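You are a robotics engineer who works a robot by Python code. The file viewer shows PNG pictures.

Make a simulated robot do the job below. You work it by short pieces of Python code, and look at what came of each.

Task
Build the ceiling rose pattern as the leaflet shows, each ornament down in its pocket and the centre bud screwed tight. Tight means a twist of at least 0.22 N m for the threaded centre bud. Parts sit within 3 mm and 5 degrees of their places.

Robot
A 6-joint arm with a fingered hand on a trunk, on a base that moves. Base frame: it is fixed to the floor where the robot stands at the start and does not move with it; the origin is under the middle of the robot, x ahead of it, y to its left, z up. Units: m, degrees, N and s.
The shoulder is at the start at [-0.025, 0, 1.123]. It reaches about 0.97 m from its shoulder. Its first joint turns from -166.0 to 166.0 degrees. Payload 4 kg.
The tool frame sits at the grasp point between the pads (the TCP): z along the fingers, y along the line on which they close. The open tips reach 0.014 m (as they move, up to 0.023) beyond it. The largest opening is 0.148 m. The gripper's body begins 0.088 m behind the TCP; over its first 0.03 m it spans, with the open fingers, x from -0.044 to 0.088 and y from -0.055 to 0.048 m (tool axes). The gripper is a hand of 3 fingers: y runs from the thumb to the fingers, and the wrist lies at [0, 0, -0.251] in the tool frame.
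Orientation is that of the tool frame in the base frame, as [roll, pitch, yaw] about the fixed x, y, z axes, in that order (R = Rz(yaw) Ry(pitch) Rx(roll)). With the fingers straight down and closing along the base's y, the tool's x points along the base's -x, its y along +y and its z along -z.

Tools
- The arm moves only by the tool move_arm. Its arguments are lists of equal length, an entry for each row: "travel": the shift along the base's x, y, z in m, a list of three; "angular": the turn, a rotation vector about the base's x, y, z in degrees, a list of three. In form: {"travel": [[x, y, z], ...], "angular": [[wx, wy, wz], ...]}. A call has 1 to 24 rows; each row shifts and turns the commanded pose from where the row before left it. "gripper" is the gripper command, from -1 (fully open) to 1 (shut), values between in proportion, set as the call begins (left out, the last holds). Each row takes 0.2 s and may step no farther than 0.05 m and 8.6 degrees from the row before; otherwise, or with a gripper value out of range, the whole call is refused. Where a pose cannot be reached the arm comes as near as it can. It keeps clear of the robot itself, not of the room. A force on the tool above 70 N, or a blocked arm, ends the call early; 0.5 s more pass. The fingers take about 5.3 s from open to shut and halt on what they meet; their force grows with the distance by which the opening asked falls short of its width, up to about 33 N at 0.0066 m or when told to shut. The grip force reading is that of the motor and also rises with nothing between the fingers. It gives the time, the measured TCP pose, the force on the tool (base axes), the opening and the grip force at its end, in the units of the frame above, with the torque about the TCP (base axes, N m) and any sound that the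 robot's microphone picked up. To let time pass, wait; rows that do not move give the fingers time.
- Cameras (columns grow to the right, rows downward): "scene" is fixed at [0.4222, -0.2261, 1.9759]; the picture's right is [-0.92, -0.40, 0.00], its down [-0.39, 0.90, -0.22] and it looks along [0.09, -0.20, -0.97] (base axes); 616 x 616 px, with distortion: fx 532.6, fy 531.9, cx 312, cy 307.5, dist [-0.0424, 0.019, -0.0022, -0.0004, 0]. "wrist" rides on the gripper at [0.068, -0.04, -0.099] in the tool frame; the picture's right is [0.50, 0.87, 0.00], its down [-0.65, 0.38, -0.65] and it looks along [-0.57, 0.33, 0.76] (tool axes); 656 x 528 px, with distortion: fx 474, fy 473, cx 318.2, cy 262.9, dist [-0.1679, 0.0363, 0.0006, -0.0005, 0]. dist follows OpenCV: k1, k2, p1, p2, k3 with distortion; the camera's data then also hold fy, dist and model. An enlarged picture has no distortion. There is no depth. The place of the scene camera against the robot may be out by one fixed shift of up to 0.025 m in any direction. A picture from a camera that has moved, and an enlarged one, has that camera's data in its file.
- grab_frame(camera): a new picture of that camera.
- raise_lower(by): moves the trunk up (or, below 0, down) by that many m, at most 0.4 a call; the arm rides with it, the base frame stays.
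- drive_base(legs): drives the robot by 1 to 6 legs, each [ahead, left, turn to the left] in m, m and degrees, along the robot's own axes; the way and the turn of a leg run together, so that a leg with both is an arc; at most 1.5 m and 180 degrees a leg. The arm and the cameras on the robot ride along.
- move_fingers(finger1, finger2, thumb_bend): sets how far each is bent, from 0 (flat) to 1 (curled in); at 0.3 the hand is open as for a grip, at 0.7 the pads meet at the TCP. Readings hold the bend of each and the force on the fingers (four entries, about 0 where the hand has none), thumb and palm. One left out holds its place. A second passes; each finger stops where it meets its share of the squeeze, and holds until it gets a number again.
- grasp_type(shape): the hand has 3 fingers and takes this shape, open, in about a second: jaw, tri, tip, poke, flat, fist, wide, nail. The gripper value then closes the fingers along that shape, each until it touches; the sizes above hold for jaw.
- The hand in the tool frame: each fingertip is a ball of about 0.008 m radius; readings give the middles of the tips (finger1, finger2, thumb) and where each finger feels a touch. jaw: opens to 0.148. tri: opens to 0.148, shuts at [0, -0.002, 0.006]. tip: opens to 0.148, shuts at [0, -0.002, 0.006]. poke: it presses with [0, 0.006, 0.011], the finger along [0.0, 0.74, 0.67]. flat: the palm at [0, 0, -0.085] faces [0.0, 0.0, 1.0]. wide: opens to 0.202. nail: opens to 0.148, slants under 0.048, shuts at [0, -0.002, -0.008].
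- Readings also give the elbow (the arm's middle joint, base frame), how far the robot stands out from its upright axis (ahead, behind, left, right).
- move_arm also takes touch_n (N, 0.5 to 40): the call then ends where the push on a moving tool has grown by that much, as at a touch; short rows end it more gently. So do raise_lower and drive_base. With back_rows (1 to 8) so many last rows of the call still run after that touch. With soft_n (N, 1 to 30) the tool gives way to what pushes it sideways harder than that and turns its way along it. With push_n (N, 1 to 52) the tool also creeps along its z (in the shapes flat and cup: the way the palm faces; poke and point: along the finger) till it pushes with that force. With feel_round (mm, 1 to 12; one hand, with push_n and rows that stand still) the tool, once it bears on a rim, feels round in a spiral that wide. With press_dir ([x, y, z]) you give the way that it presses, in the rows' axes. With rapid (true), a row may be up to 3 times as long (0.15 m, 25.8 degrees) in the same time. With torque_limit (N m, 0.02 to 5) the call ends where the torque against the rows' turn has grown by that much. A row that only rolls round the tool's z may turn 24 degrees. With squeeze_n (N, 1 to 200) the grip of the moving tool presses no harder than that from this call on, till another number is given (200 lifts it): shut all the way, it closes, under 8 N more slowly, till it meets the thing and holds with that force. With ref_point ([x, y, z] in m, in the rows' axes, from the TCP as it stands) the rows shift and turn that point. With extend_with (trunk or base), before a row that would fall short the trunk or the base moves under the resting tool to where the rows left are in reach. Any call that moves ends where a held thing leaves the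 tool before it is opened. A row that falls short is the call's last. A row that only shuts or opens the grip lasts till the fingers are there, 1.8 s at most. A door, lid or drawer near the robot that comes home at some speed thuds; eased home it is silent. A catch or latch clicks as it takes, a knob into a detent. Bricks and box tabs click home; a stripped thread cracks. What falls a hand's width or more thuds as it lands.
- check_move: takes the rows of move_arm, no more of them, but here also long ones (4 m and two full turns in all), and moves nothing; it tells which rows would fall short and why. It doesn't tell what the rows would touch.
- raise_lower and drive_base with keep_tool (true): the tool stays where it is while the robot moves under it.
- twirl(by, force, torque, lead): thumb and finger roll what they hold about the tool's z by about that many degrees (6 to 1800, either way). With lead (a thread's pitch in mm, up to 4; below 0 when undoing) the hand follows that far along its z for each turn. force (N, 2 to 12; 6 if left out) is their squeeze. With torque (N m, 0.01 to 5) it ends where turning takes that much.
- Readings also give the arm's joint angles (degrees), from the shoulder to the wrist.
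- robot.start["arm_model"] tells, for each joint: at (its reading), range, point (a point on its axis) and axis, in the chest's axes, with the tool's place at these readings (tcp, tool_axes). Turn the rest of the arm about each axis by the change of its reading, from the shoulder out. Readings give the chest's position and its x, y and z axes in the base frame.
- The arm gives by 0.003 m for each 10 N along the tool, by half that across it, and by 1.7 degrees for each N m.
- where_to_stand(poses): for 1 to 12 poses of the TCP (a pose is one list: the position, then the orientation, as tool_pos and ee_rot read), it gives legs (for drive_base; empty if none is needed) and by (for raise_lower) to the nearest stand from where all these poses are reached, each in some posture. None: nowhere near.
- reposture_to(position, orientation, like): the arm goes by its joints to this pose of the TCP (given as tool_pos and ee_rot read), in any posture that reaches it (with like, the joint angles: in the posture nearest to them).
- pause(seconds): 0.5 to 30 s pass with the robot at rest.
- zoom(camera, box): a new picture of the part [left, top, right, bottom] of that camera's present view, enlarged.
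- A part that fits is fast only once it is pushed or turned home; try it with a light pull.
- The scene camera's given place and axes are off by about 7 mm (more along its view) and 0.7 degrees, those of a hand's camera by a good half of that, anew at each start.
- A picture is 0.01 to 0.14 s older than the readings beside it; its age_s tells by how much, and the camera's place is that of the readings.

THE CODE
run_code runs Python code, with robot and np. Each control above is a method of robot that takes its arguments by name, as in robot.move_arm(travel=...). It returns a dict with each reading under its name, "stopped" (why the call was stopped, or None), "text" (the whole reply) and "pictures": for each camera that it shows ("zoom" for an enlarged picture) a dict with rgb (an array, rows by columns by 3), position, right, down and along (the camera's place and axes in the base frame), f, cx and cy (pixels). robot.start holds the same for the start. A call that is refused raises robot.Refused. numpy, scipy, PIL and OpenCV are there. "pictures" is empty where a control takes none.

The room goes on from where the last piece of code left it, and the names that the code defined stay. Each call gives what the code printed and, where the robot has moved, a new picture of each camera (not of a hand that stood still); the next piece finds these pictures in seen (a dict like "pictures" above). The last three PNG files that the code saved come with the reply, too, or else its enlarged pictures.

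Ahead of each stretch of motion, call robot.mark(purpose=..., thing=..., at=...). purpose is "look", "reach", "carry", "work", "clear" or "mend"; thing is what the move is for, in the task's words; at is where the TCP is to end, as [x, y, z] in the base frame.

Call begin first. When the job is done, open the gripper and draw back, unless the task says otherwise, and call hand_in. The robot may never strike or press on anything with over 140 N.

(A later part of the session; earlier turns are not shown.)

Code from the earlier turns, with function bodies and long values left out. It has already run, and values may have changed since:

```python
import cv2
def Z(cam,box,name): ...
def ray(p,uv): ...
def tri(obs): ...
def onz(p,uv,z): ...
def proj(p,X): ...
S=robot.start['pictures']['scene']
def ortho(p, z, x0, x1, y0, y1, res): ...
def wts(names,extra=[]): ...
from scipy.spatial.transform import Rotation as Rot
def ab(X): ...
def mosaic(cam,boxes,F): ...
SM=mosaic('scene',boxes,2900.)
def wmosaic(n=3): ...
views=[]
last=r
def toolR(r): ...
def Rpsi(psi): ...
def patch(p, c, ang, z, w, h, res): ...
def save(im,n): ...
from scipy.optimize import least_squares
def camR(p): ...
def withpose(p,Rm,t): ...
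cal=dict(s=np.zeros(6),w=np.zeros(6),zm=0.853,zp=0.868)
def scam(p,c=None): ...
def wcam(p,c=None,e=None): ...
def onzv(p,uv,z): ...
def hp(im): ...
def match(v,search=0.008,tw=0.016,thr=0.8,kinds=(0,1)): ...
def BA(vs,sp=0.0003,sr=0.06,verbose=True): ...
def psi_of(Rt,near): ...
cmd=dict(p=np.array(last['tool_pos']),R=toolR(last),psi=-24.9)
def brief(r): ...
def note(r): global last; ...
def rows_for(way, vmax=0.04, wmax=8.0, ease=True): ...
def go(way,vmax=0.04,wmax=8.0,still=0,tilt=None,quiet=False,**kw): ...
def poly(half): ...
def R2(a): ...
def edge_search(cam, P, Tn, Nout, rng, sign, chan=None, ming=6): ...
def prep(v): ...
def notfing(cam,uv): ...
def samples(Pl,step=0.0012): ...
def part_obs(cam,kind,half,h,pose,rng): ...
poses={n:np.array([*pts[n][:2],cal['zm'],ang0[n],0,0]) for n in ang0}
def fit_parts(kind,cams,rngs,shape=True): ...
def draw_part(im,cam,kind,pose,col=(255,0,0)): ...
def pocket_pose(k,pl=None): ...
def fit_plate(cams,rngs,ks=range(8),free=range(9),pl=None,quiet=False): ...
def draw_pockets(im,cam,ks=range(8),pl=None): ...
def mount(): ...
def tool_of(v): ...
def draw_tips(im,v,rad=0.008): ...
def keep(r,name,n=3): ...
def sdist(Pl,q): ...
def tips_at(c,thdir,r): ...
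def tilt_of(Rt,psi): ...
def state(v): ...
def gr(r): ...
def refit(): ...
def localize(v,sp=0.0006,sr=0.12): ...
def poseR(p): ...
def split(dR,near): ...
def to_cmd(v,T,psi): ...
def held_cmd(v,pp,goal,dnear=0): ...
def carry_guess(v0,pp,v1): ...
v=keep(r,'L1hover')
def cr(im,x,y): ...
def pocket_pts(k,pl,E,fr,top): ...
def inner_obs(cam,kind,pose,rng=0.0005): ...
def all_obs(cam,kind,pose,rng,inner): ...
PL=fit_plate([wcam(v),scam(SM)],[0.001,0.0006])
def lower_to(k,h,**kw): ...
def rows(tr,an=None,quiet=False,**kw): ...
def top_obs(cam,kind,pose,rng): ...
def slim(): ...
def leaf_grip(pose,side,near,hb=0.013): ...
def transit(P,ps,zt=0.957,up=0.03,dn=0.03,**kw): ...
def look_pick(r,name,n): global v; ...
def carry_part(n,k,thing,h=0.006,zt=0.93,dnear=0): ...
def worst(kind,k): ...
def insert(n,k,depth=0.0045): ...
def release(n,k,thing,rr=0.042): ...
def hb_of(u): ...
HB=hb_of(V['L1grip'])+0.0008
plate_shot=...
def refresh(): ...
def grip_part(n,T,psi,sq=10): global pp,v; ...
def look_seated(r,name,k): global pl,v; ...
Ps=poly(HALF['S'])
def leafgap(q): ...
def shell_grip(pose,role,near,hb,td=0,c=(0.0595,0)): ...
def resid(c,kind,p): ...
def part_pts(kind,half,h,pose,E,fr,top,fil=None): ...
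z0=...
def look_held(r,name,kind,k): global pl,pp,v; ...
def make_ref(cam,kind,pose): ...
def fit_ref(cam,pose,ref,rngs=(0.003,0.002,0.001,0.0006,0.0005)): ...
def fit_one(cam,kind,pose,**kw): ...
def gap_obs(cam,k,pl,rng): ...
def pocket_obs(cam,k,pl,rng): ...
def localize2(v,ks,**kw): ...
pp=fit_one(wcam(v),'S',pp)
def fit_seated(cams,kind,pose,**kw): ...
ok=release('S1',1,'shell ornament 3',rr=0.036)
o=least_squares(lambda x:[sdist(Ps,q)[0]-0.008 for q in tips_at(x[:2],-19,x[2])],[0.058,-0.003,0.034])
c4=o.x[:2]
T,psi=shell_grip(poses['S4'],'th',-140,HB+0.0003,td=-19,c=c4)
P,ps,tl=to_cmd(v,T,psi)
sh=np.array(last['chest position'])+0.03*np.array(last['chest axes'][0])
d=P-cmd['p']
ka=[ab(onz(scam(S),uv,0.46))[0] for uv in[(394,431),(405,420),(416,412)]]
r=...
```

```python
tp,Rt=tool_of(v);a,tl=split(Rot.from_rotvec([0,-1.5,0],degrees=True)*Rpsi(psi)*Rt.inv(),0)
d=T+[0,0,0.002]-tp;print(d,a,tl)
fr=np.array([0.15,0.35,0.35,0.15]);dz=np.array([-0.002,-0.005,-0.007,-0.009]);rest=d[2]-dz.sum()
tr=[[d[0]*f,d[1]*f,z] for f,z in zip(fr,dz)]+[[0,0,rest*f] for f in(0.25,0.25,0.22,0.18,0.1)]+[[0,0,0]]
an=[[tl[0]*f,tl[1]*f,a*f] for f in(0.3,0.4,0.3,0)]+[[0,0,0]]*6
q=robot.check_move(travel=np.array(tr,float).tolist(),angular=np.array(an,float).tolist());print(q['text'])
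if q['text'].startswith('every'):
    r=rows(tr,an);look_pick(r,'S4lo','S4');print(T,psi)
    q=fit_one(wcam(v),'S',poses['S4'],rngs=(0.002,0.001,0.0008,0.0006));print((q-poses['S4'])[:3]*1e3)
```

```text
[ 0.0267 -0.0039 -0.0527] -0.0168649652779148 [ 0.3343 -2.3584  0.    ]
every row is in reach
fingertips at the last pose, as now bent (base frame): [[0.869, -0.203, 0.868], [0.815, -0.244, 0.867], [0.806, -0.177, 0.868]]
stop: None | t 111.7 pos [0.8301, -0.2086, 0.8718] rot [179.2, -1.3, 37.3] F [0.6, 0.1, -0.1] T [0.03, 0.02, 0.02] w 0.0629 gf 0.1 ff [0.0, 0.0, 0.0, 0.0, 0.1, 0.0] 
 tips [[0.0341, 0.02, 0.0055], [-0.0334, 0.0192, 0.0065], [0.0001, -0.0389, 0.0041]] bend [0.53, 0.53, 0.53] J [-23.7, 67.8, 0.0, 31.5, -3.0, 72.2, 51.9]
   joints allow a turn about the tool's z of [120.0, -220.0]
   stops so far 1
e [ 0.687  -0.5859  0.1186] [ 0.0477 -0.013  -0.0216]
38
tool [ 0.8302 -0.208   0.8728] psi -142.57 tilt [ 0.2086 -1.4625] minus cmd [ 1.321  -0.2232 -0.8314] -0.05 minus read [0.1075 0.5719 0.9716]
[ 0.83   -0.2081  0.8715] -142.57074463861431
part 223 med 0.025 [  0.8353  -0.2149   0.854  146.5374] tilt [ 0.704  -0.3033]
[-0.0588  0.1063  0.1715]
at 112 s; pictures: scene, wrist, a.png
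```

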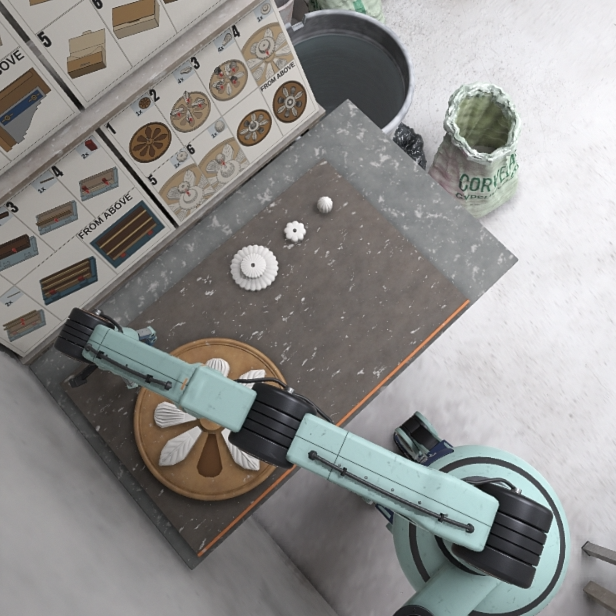

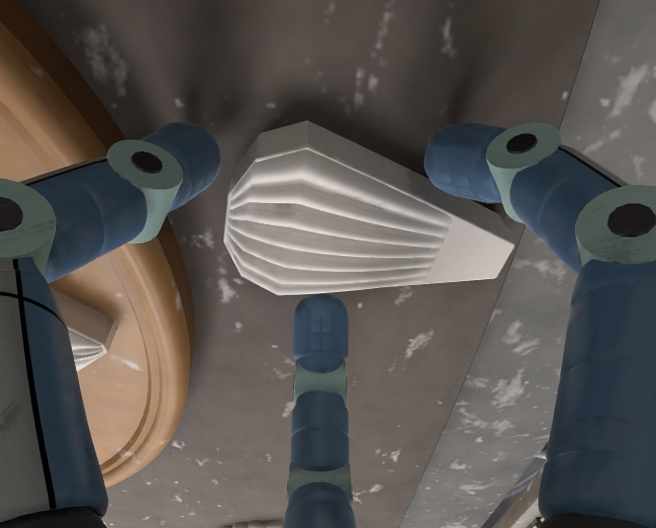

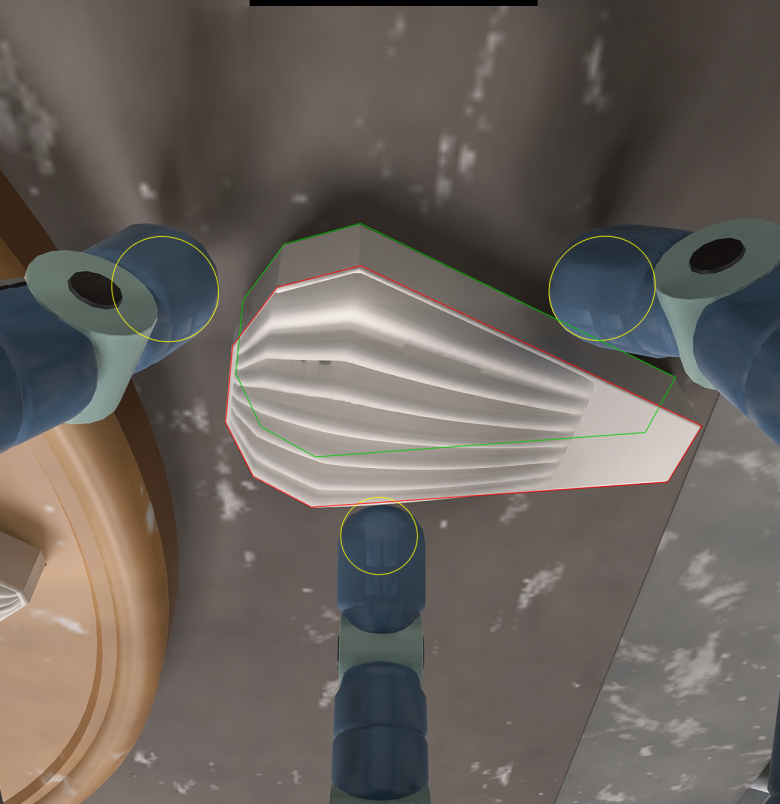

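```python
r=grip_part('S4',T,psi)
ff=r['finger forces']
if min(ff[0],ff[1],ff[4])>2 and np.abs(np.degrees(pp[4:])).max()<3: r=carry_part('S4',3,'shell ornament 4',zt=0.962,dnear=-35)
```

```text
stop: None | t 113.0 pos [0.8305, -0.2072, 0.872] rot [179.2, -1.3, 37.4] F [0.3, 0.2, 0.3] T [0.01, -0.02, 0.01] w 0.0476 gf 9.9 ff [6.6, 9.2, 0.0, 0.0, 7.8, 0.0] 
 tips [[0.0252, 0.0142, 0.0048], [-0.0279, 0.0165, 0.0056], [-0.0006, -0.0305, 0.0054]] bend [0.59, 0.57, 0.57] J [-23.6, 67.9, 0.0, 31.4, -3.0, 72.1, 51.9]
   mean force [0.1, -0.01, 0.31]
   touch [[0.0203, 0.0141, 0.0052], [-0.0232, 0.013, 0.006], [-0.0015, -0.0258, 0.0054]]
   joints allow a turn about the tool's z of [120.0, -220.0]
   stops so far 1
e [ 0.2758 -1.993   0.5857] [0.0536 0.0242 0.0149]
tool [ 0.8303 -0.208   0.8717] psi -142.57 tilt [ 0.1899 -1.472 ] minus cmd [ 1.6496 -0.0804 -0.6285] -0.06 minus read [-0.172  -0.7783 -0.3348]
part 162 med 0.023 [  0.8352  -0.2154   0.8542 145.141 ] tilt [ 1.0316 -0.5956]
moved [-0.2109 -0.3818  0.389 ] -1.288217883077209 hb 0.0016235931733075137
[ 0.5944 -0.073   0.8945] -176.93399622864746 [-0.5143  1.0744 -0.    ]
stop: None | t 116.7 pos [0.5939, -0.0744, 0.8941] rot [178.6, -0.1, 3.2] F [0.0, -0.3, -0.2] T [0.01, 0.0, 0.0] w 0.0479 gf 9.8 ff [6.9, 10.0, 0.0, 0.0, 7.3, 0.0] 
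 tips [[0.0237, 0.0156, 0.0047], [-0.0279, 0.0165, 0.0056], [0.0002, -0.0301, 0.006]] bend [0.59, 0.57, 0.57] J [-39.6, 31.7, 0.0, 105.1, -10.3, 37.9, 109.5]
   mean force [0.2, -0.18, -0.77]
   touch [[0.0194, 0.0145, 0.0044], [-0.0241, 0.013, 0.0058], [-0.0006, -0.0251, 0.0054]]
   joints allow a turn about the tool's z of [60.0, -280.0]
   stops so far 1
e [-0.8256 -1.0205  0.0887] [-0.0305  0.002   0.0511]
e2 [-0.8961 -0.9797  0.0629] [-0.0539 -0.0139  0.0689] edges 44 med 0.009 speckle med 0.042
tool [ 0.5942 -0.0739  0.8939] psi -176.81 tilt [-1.4504 -0.1108] minus cmd [-0.2011 -0.9488 -0.5355] 0.12 minus read [ 0.2738  0.4871 -0.1552]
part 142 med 0.021 [  0.5931  -0.0835   0.8767 109.2693] tilt [ 0.1181 -0.3426]
8 matches; OFF mm [-2.4737 -1.4695] above plate 6.22 yaw -1.45 tilt [ 0.1181 -0.3426]
at 117 s; pictures: scene, wrist, b.png, a.png
```

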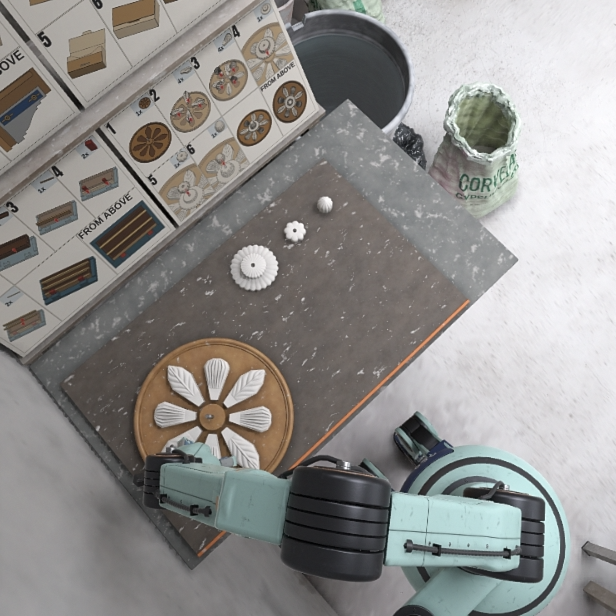

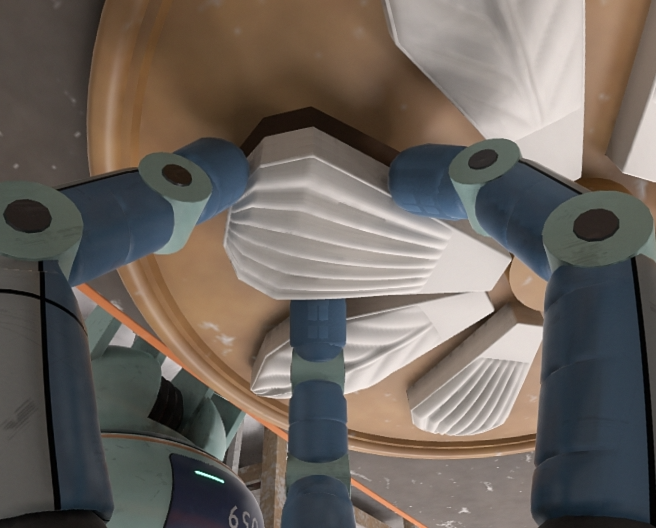

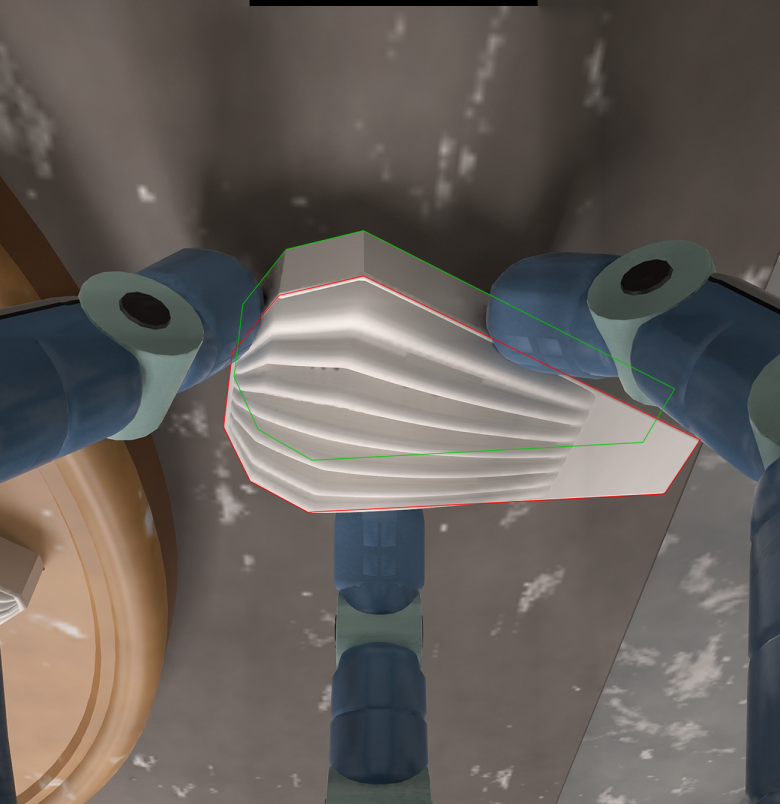

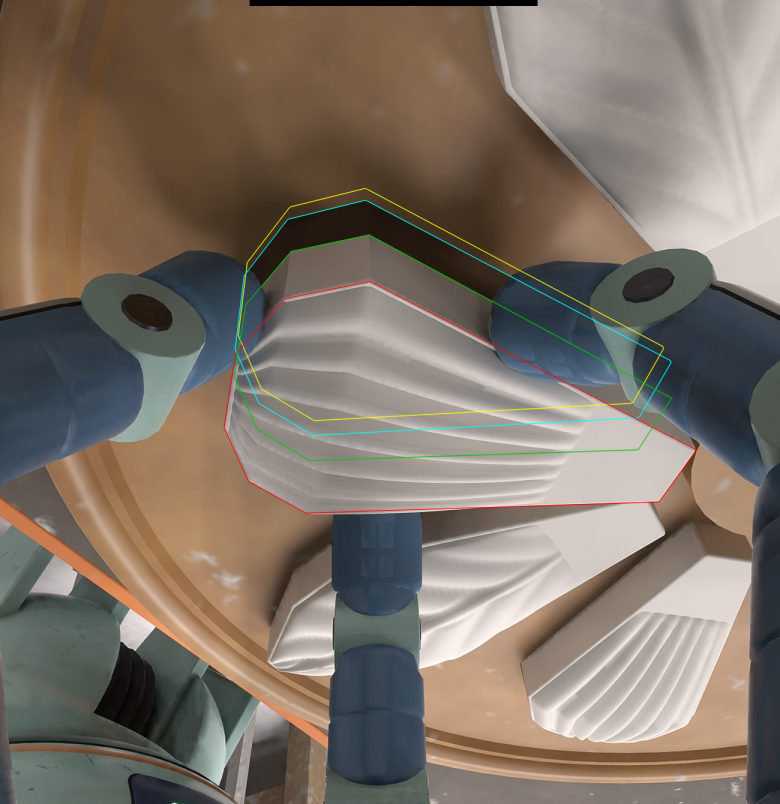

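```python
match0=match
def match(v,search=0.008,tw=0.016,thr=0.7,kinds=(0,1)): return match0(v,search,tw,thr,kinds)
print(match(v,0.003));localize2(v,None);pp=fit_one(wcam(v),'S',pp,rngs=(0.001,0.0008,0.0006))
r=insert('S4',3,depth=0.004)
```

```text
13
e2 [-0.8741 -1.0119  0.1682] [-0.0069 -0.0729  0.0313] edges 43 med 0.021 speckle med 0.044
part 141 med 0.021 [  0.5931  -0.0835   0.8768 109.2297] tilt [ 0.1698 -0.4042]
step [ 2.3071  1.5662 -4.7539] 1.4914136859313771 [-0.1803  0.3996]
e [-0.234  -0.3769  0.7361] [-0.0479  0.0406 -0.0774]
e2 [-0.3282 -0.3183  0.622 ] [-0.0775  0.0655 -0.0446] edges 44 med 0.019 speckle med 0.037
tool [ 0.5965 -0.072   0.8891] psi -175.48 tilt [-1.6164  0.3068] minus cmd [-0.2205 -0.5717 -0.5826] -0.04 minus read [0.0615 0.4305 0.5437]
part 138 med 0.021 [  0.5959  -0.0818   0.8718 111.4625] tilt [0.4633 0.6917]
9 matches; OFF mm [0.3467 0.2202] above plate 1.30 yaw 0.74 tilt [0.4633 0.6917]
worst 0.95 low 0.64
e [-0.069  -1.1491  1.3194] [-0.0031 -0.0007  0.1206]
e2 [-0.1145 -1.1329  1.2587] [-0.0141  0.0157  0.1223] edges 27 med 0.044 speckle med 0.050
tool [ 0.597  -0.0729  0.889 ] psi -176.01 tilt [-1.5967  0.3038] minus cmd [ 0.6267 -1.3128 -0.7727] -0.12 minus read [0.8313 0.5132 1.3536]
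part 139 med 0.019 [  0.5964  -0.0827   0.8716 110.9528] tilt [0.4302 0.6771]
9 matches; OFF mm [ 0.8283 -0.651 ] above plate 1.09 yaw 0.23 tilt [0.4302 0.6771]
worst 0.96 low 0.47
e [ 0.0305 -0.548   0.932 ] [-0.0325  0.0518 -0.0527]
e2 [-0.1267 -0.5646  0.8044] [-0.0566  0.0547 -0.0435] edges 14 med 0.024 speckle med 0.046
tool [ 0.5964 -0.072   0.8886] psi -175.98 tilt [-1.615   0.2992] minus cmd [ 0.7072 -0.9462 -1.1012] 0.04 minus read [ 0.2491 -0.7994  1.0251]
part 140 med 0.016 [  0.5957  -0.0816   0.8713 110.7196] tilt [0.1929 0.7523]
7 matches; OFF mm [0.2009 0.4351] above plate 0.81 yaw -0.00 tilt [0.1929 0.7523]
worst 0.46 low 0.35
stop: None | t 120.5 pos [0.5942, -0.0716, 0.8851] rot [178.4, 0.4, 4.0] F [0.3, -1.2, 0.1] T [-0.03, 0.0, 0.05] w 0.0465 gf 10.0 ff [6.7, 10.4, 0.1, 0.0, 6.4, 0.0] 
 tips [[0.0249, 0.0153, 0.0064], [-0.0279, 0.0165, 0.0056], [0.0002, -0.0303, 0.0054]] bend [0.59, 0.57, 0.57] J [-39.8, 33.1, 0.0, 104.2, -10.5, 37.9, 109.0]
   touch [[0.0193, 0.0154, 0.0063], [-0.0227, 0.0122, 0.0064], [-0.001, -0.025, 0.0044]]
   joints allow a turn about the tool's z of [60.0, -280.0]
   stops so far 1
e [-0.4911 -0.801   0.8171] [ 0.0497  0.0887 -0.0335]
e2 [-0.5976 -0.8054  0.7359] [ 0.0284  0.088  -0.0205] edges 23 med 0.019 speckle med 0.022
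tool [ 0.5958 -0.0714  0.8854] psi -175.99 tilt [-1.5986  0.3128] minus cmd [ 0.2669 -0.0363  0.481 ] 0.03 minus read [1.6481 0.1624 0.2928]
seated: n 106 med 0.013 off mm [-0.0723 -0.721  -0.2973] yaw 0.20 tilt [-0.2093  1.2506]
8 matches; OFF mm [-0.4383  0.2979] above plate -2.73 yaw 0.18 tilt [-0.2093  1.2506]
at 120 s; pictures: scene, wrist, a.png
```

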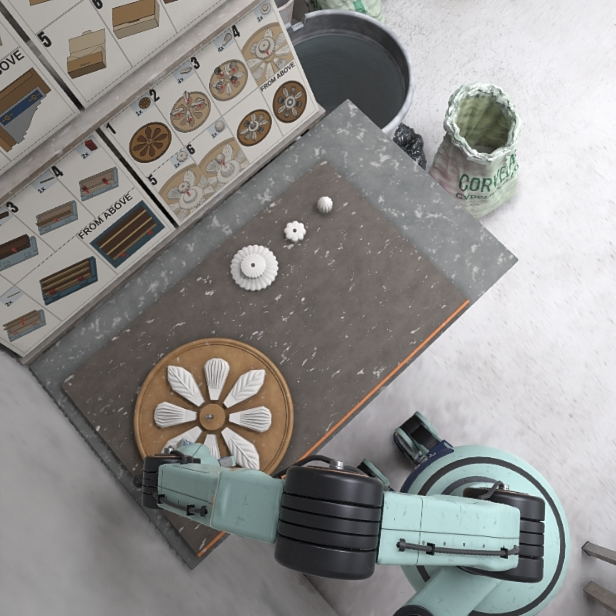

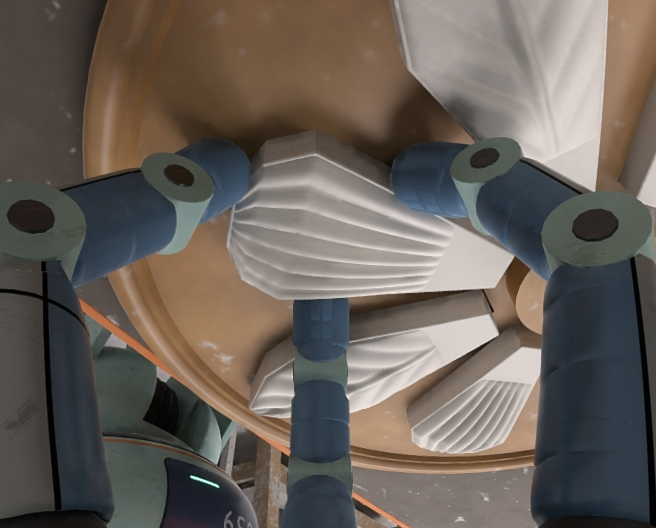

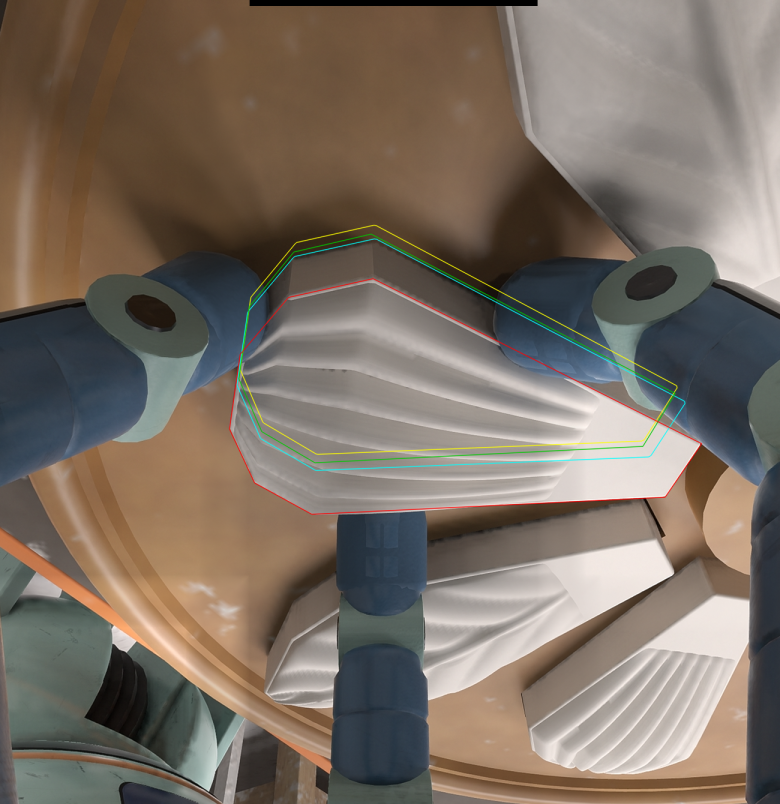

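```python
ok=release('S4',3,'shell ornament 4',rr=0.0365);print(ok)
a=robot.zoom(camera='scene',box=[268,80,312,124])['pictures']['zoom'];LA=a
b=robot.zoom(camera='scene',box=[198,138,250,190])['pictures']['zoom'];LB=b
save(np.hstack([a['rgb'],b['rgb']]),'a.png')
sc=scam(SM)
c0={n:onz(scam(S),uv,cal['zm']+0.02) for n,uv in dict(ros=(254,266),fl=(294,231),bud=(325,204)).items()};print(c0)
save(np.hstack([patch(sc,c0['ros'],PL[2],cal['zm']+0.02,0.12,0.12,0.0002),patch(sc,c0['fl'],PL[2],cal['zm']+0.02,0.06,0.06,0.0001)]),'b.png')
V={w['name']:w for w in views}
def crop_at(u,X,w=0.07,out=450):
    c=wcam(u);uv=proj(c,X)[0];s=c['f']/((X-c['position'])@c['along'])*w/out
    M=np.array([[s,0,uv[0]-s*out/2],[0,s,uv[1]-s*out/2]]);q=dict(c);q['rgb']=cv2.warpAffine(u['rgb'],M,(out,out),flags=cv2.INTER_CUBIC|cv2.WARP_INVERSE_MAP)
    q.update(f=c['f']/s,cx=(c['cx']-M[0,2])/s,cy=(c['cy']-M[1,2])/s)
    for k in('g','r','fing'): q.pop(k,None)
    return q
CR=[crop_at(V['L1hi'],c0['ros'],0.13,600),crop_at(V['S2hover'],c0['ros'],0.13,600),crop_at(V['L1lo'],c0['fl'],0.07,600),crop_at(V['L1lo'],c0['bud'],0.07,600)]
save(np.vstack([np.hstack([CR[0]['rgb'],CR[1]['rgb']]),np.hstack([CR[2]['rgb'],CR[3]['rgb']])]),'c.png')
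```

```text
stop: None | t 122.2 pos [0.595, -0.072, 0.8879] rot [178.4, 0.4, 4.0] F [-0.3, -0.4, 0.6] T [-0.02, 0.0, 0.02] w 0.0557 gf 0.1 ff [0.1, 0.0, 0.1, 0.1, 0.1, 0.1] 
 tips [[0.031, 0.0177, 0.0069], [-0.0321, 0.0184, 0.0063], [0.001, -0.0357, 0.0062]] bend [0.55, 0.55, 0.55] J [-39.8, 32.8, 0.0, 104.2, -10.4, 38.2, 108.9]
   joints allow a turn about the tool's z of [60.0, -280.0]
   stops so far 1
e [-0.5934 -0.7597 -0.2681] [-0.0223  0.0093 -0.0106]
e2 [-0.6399 -0.7588 -0.3248] [-0.0352  0.0199 -0.0042] edges 19 med 0.034 speckle med 0.033
tool [ 0.5955 -0.0716  0.8881] psi -175.98 tilt [-1.6381  0.3205] minus cmd [-0.1262 -0.1647  0.6815] 0.05 minus read [0.455  0.434  0.1933]
seated: n 178 med 0.017 off mm [-0.4775  0.185   0.2041] yaw -0.23 tilt [-0.0925 -0.4294]
True
{'ros': array([ 0.6802, -0.4825,  0.8734]), 'fl': array([ 0.6329, -0.5885,  0.8734]), 'bud': array([ 0.5952, -0.6725,  0.8734])}
at 122 s; pictures: scene, wrist, a.png, b.png, c.png
```

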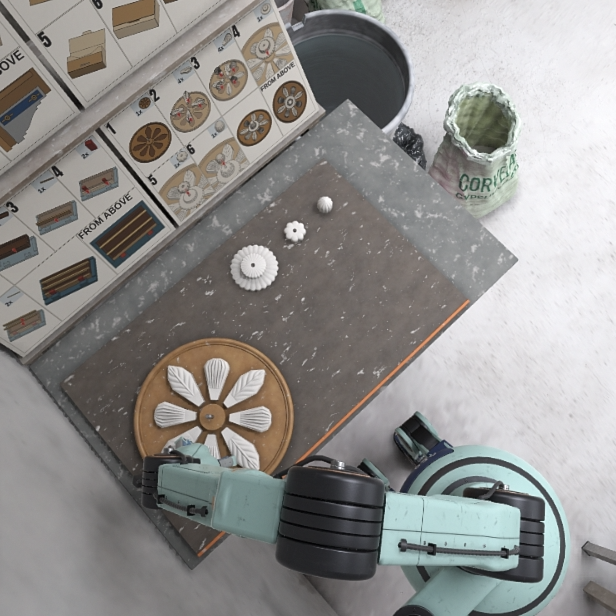

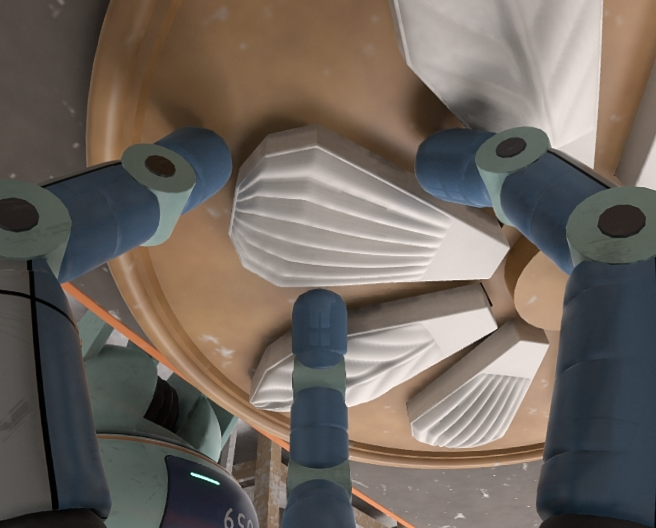

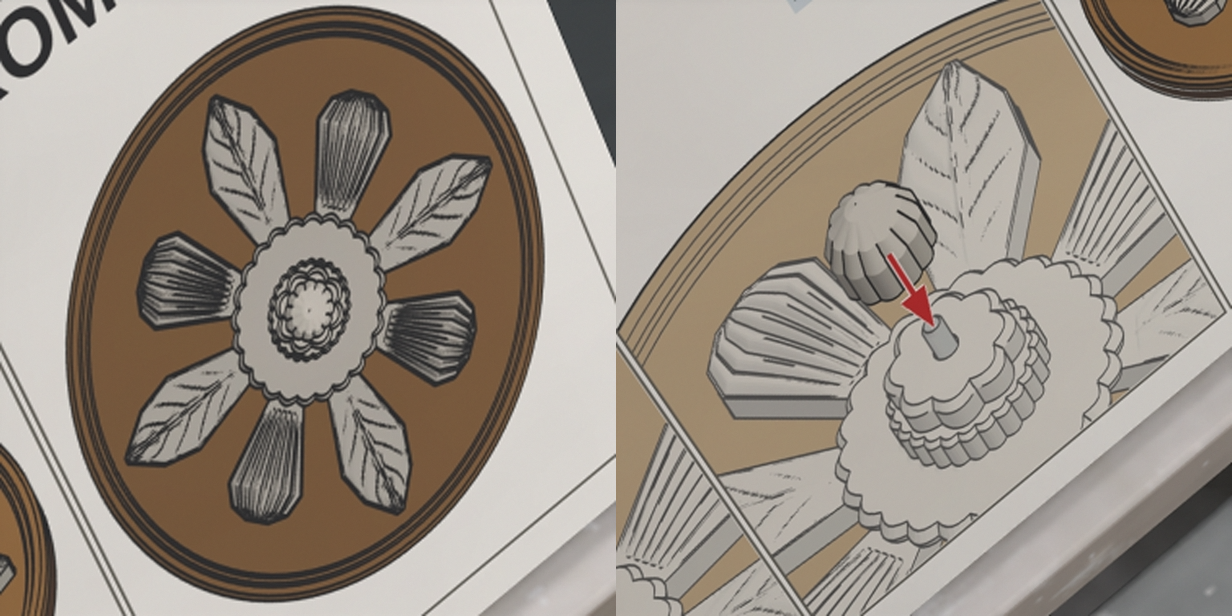

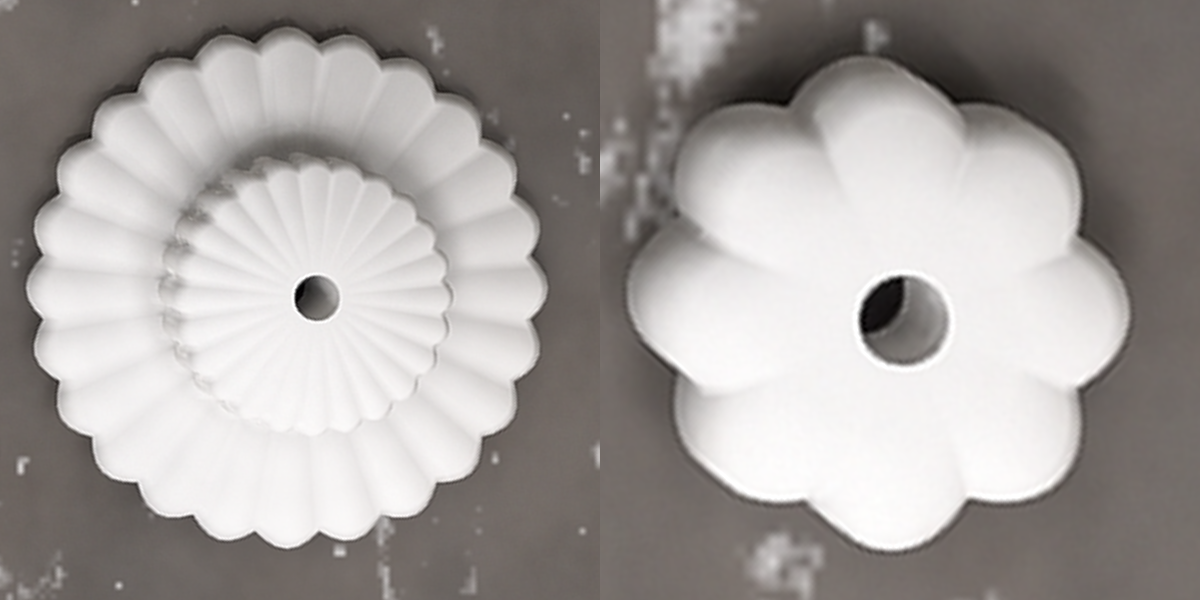

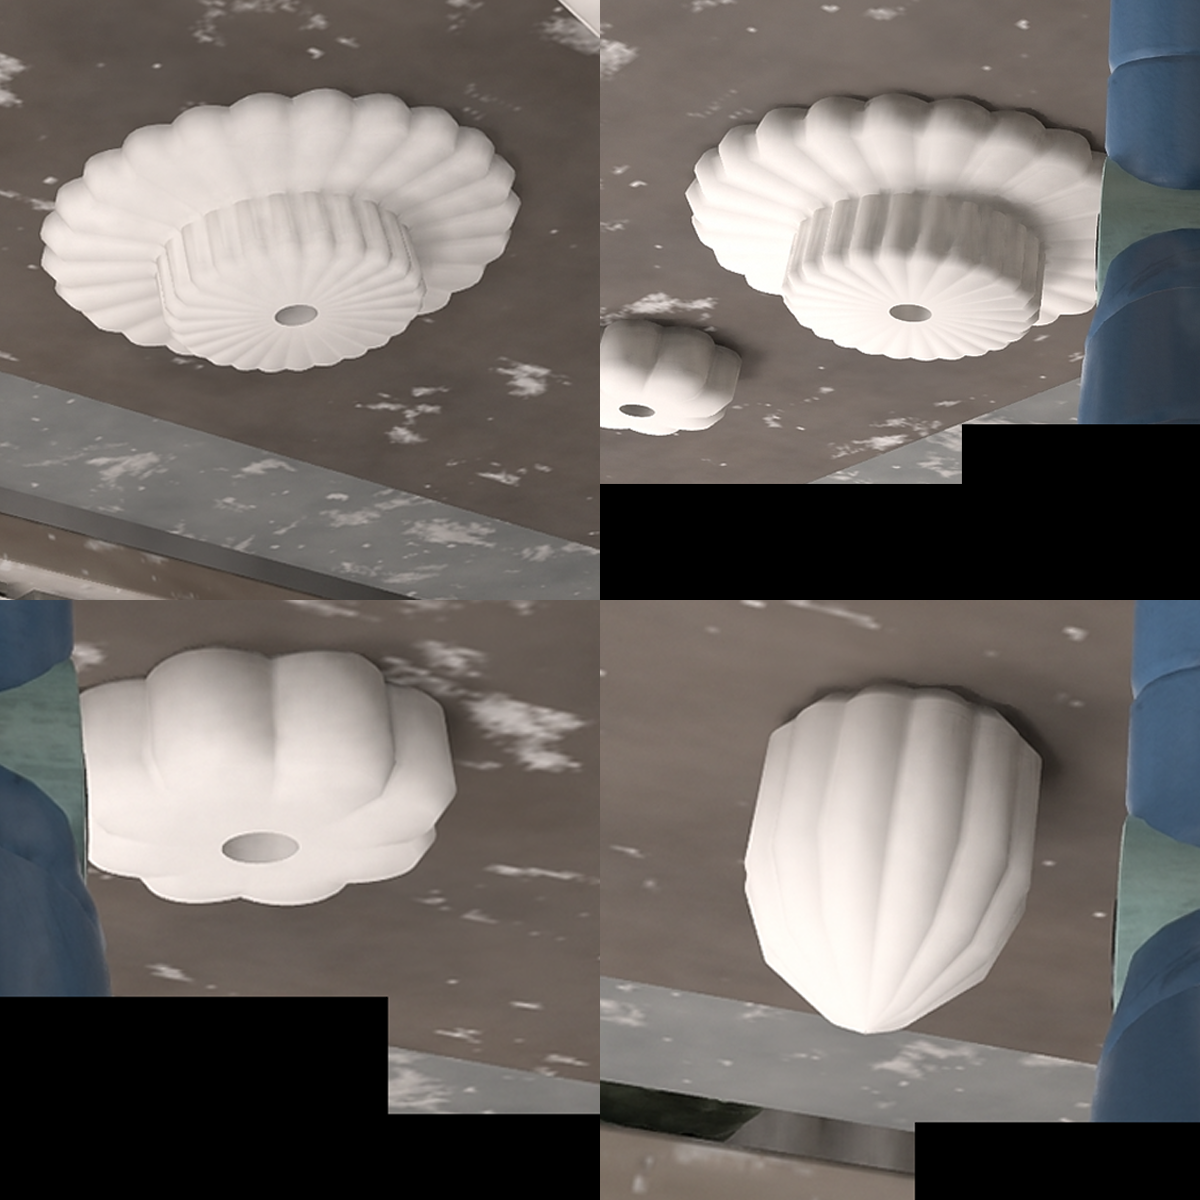

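```python
def patch_px(c,ang,z,w,res,uv):
    n=int(w/res);q=np.array([uv[0]-n/2+.5,-(uv[1]-n/2+.5)])*res;return proj(sc,np.r_[c[:2]+R2(ang)@q,z])[0]
zz=cal['zm']+0.02;zb=cal['zm']+z0
HR,e=tri([(sc,patch_px(c0['ros'],PL[2],zz,0.12,0.0002,(317,298))),(CR[0],(296,315)),(CR[1],(309,313))]);print('ros hole',HR,HR[2]-zb,e)
HF,e=tri([(sc,patch_px(c0['fl'],PL[2],zz,0.06,0.0001,(304,319))),(CR[2],(260,247))]);print('fl hole',HF,HF[2]-zb,e)
def side_view(u,c,z0_,w=0.07,h=0.06,res=0.0001):
    cam=wcam(u);d=np.r_[(c[:2]-cam['position'][:2]),0];d/=np.linalg.norm(d);rt=np.cross(d,[0,0,1])
    U,Hg=np.meshgrid((np.arange(int(w/res))-int(w/res)/2)*res,h-0.01-np.arange(int(h/res))*res)
    P=np.r_[c[:2],z0_]+U.ravel()[:,None]*rt+Hg.ravel()[:,None]*np.array([0,0,1.]);uv=proj(cam,P).astype(np.float32)
    im=cv2.remap(u['rgb'],uv[:,0].reshape(U.shape),uv[:,1].reshape(U.shape),cv2.INTER_CUBIC)
    for k in range(0,int(h*1000)-10,5):
        y=int(round((h-0.01-k*1e-3)/res));cv2.line(im,(0,y),(25,y),(255,255,0),1);cv2.putText(im,str(k),(28,y+4),0,0.4,(255,255,0),1)
    cv2.line(im,(U.shape[1]//2,0),(U.shape[1]//2,30),(255,0,0),1)
    print('elev',np.degrees(np.arctan2(cam['position'][2]-z0_-0.02,np.linalg.norm(c[:2]-cam['position'][:2]))));return im
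bp=patch(sc,c0['bud'],PL[2],zz,0.06,0.06,0.0001);save(np.clip((bp.astype(float)-150)*2.4,0,255).astype(np.uint8),'b.png')
save(np.vstack([np.hstack([side_view(V['S2hover'],HR,zb),side_view(V['L1lo'],HF,zb)]),np.hstack([side_view(V['L1lo'],c0['bud'],zb),side_view(V['L1hover'],PL[:2],PL[3]+0.012+0.005)])]),'a.png')
```

```text
ros hole [ 0.6828 -0.4831  0.8755] 0.021674754780488525 [np.float64(0.00017440612028837575), np.float64(6.267539660690231e-05), np.float64(0.0001335825839706572)]
fl hole [ 0.6337 -0.5924  0.8673] 0.013458132338277418 [np.float64(2.3921386636999506e-05), np.float64(2.3921386636994116e-05)]
elev 21.455063243935268
elev 19.669907017098808
elev 22.480486874718075
elev 27.86536571343978
at 122 s; pictures: b.png, a.png
```

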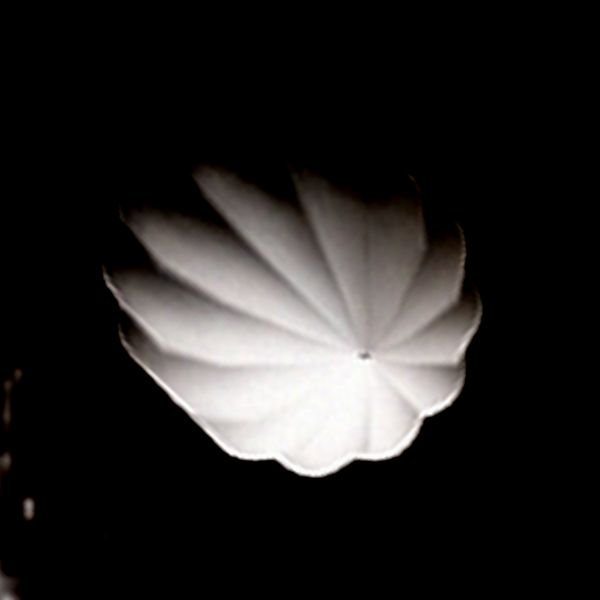

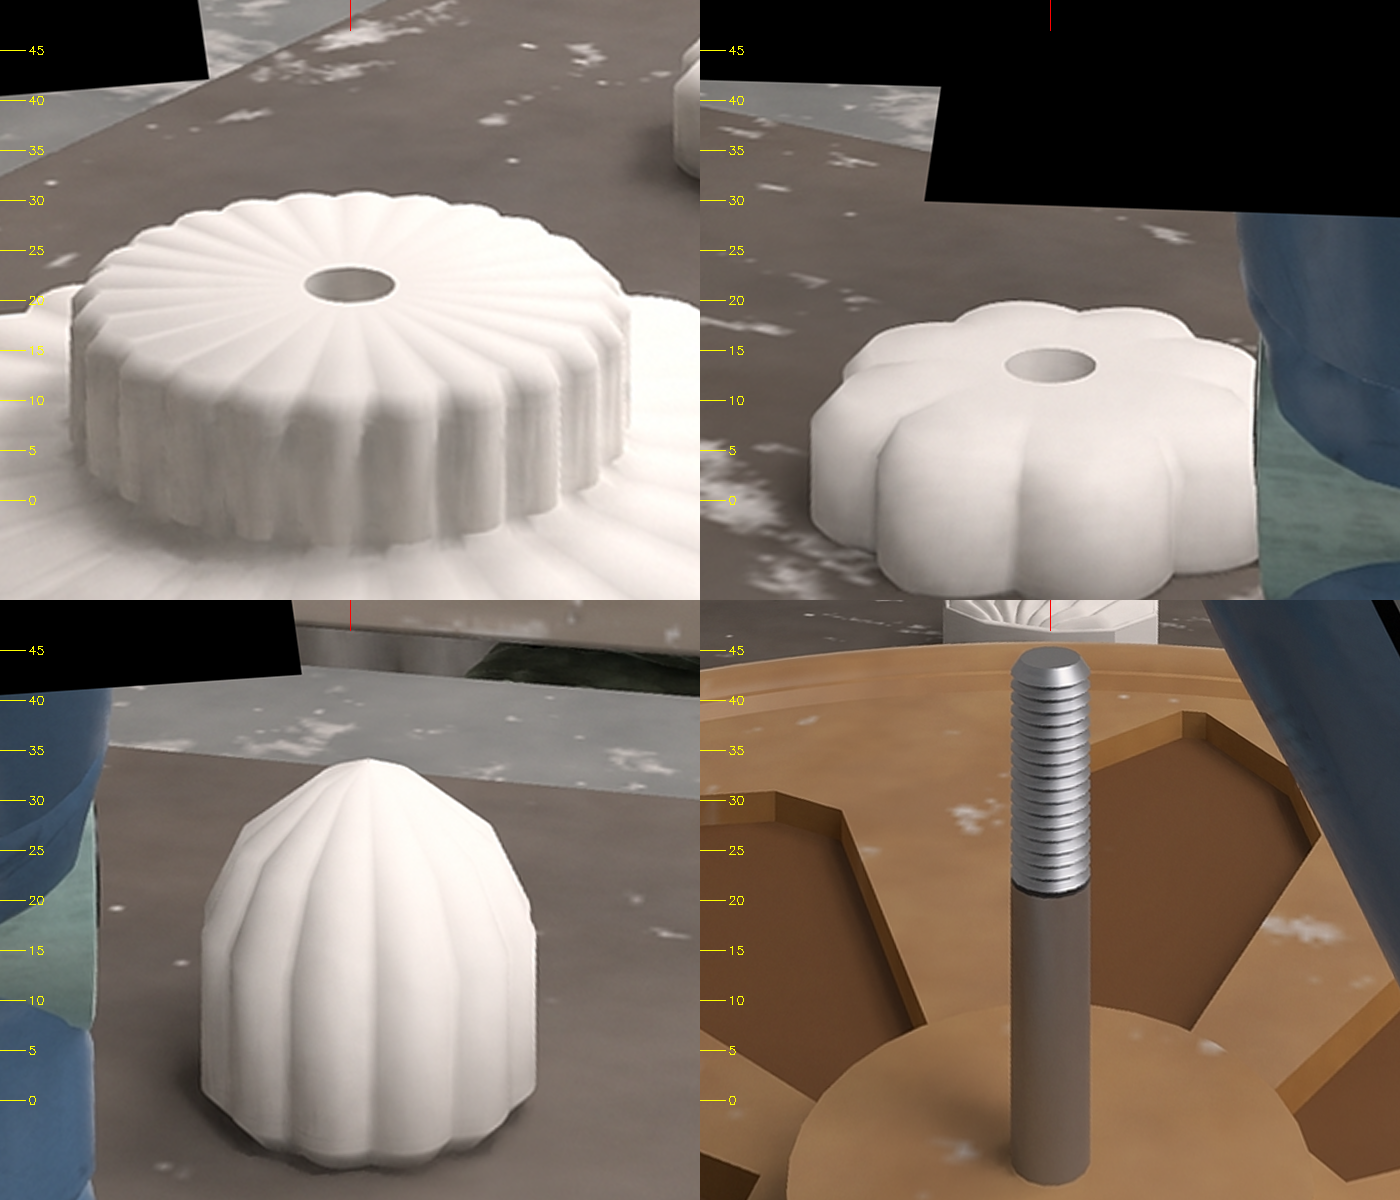

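```python
HBUD,e=tri([(sc,patch_px(c0['bud'],PL[2],zz,0.06,0.0001,(365,355))),(CR[3],(266,431))]);print('bud apex',HBUD,HBUD[2]-zb,e)
T=np.r_[HR[:2],zb+0.0165+0.006];psi=-144.3;P,ps,tl=to_cmd(v,T,psi);print(T,P,ps,tl)
robot.mark(purpose='reach',thing='large rosette',at=T.tolist())
r=transit(P+[0,0,0.003],ps,zt=0.962,up=0.055,tilt=tl,still=1,gripper=gr(0.043));look_pick(r,'Rlo',None);print(T,psi)
SP=plate_shot();save(patch(scam(SP),PL[:2],-114.3,0.88,0.34,0.34,0.0004),'b.png')
```

```text
bud apex [ 0.5966 -0.6745  0.8871] 0.03332607044846647 [np.float64(3.0275086278305078e-05), np.float64(3.0275086278067577e-05)]
[ 0.6828 -0.4831  0.8763] [ 0.6829 -0.4829  0.8756] -144.3532199130584 [ 1.5623  0.5874 -0.    ]
stop: None | t 126.9 pos [0.6818, -0.4817, 0.8786] rot [-179.9, -0.1, 35.5] F [0.2, 1.0, 0.8] T [0.04, 0.03, 0.03] w 0.069 gf 0.1 ff [0.1, 0.1, 0.1, 0.0, 0.0, 0.1] 
 tips [[0.0368, 0.0211, 0.0062], [-0.0371, 0.0214, 0.0059], [-0.0003, -0.0432, 0.007]] bend [0.51, 0.51, 0.51] J [2.1, 49.9, 0.0, 66.7, 0.4, 55.7, 27.2]
   joints allow a turn about the tool's z of [140.0, -200.0]
   stops so far 1
e [ 1.2294 -2.3329 -0.5245] [-0.0784  0.0448  0.0404]
67
tool [ 0.6833 -0.4824  0.8779] psi -144.49 tilt [ 0.0521 -0.0171] minus cmd [ 0.3896  0.5227 -0.7295] -0.14 minus read [ 1.5011 -0.7185 -0.7117]
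[ 0.6828 -0.4831  0.8763] -144.3
at 127 s; pictures: scene, wrist, a.png, b.png
```

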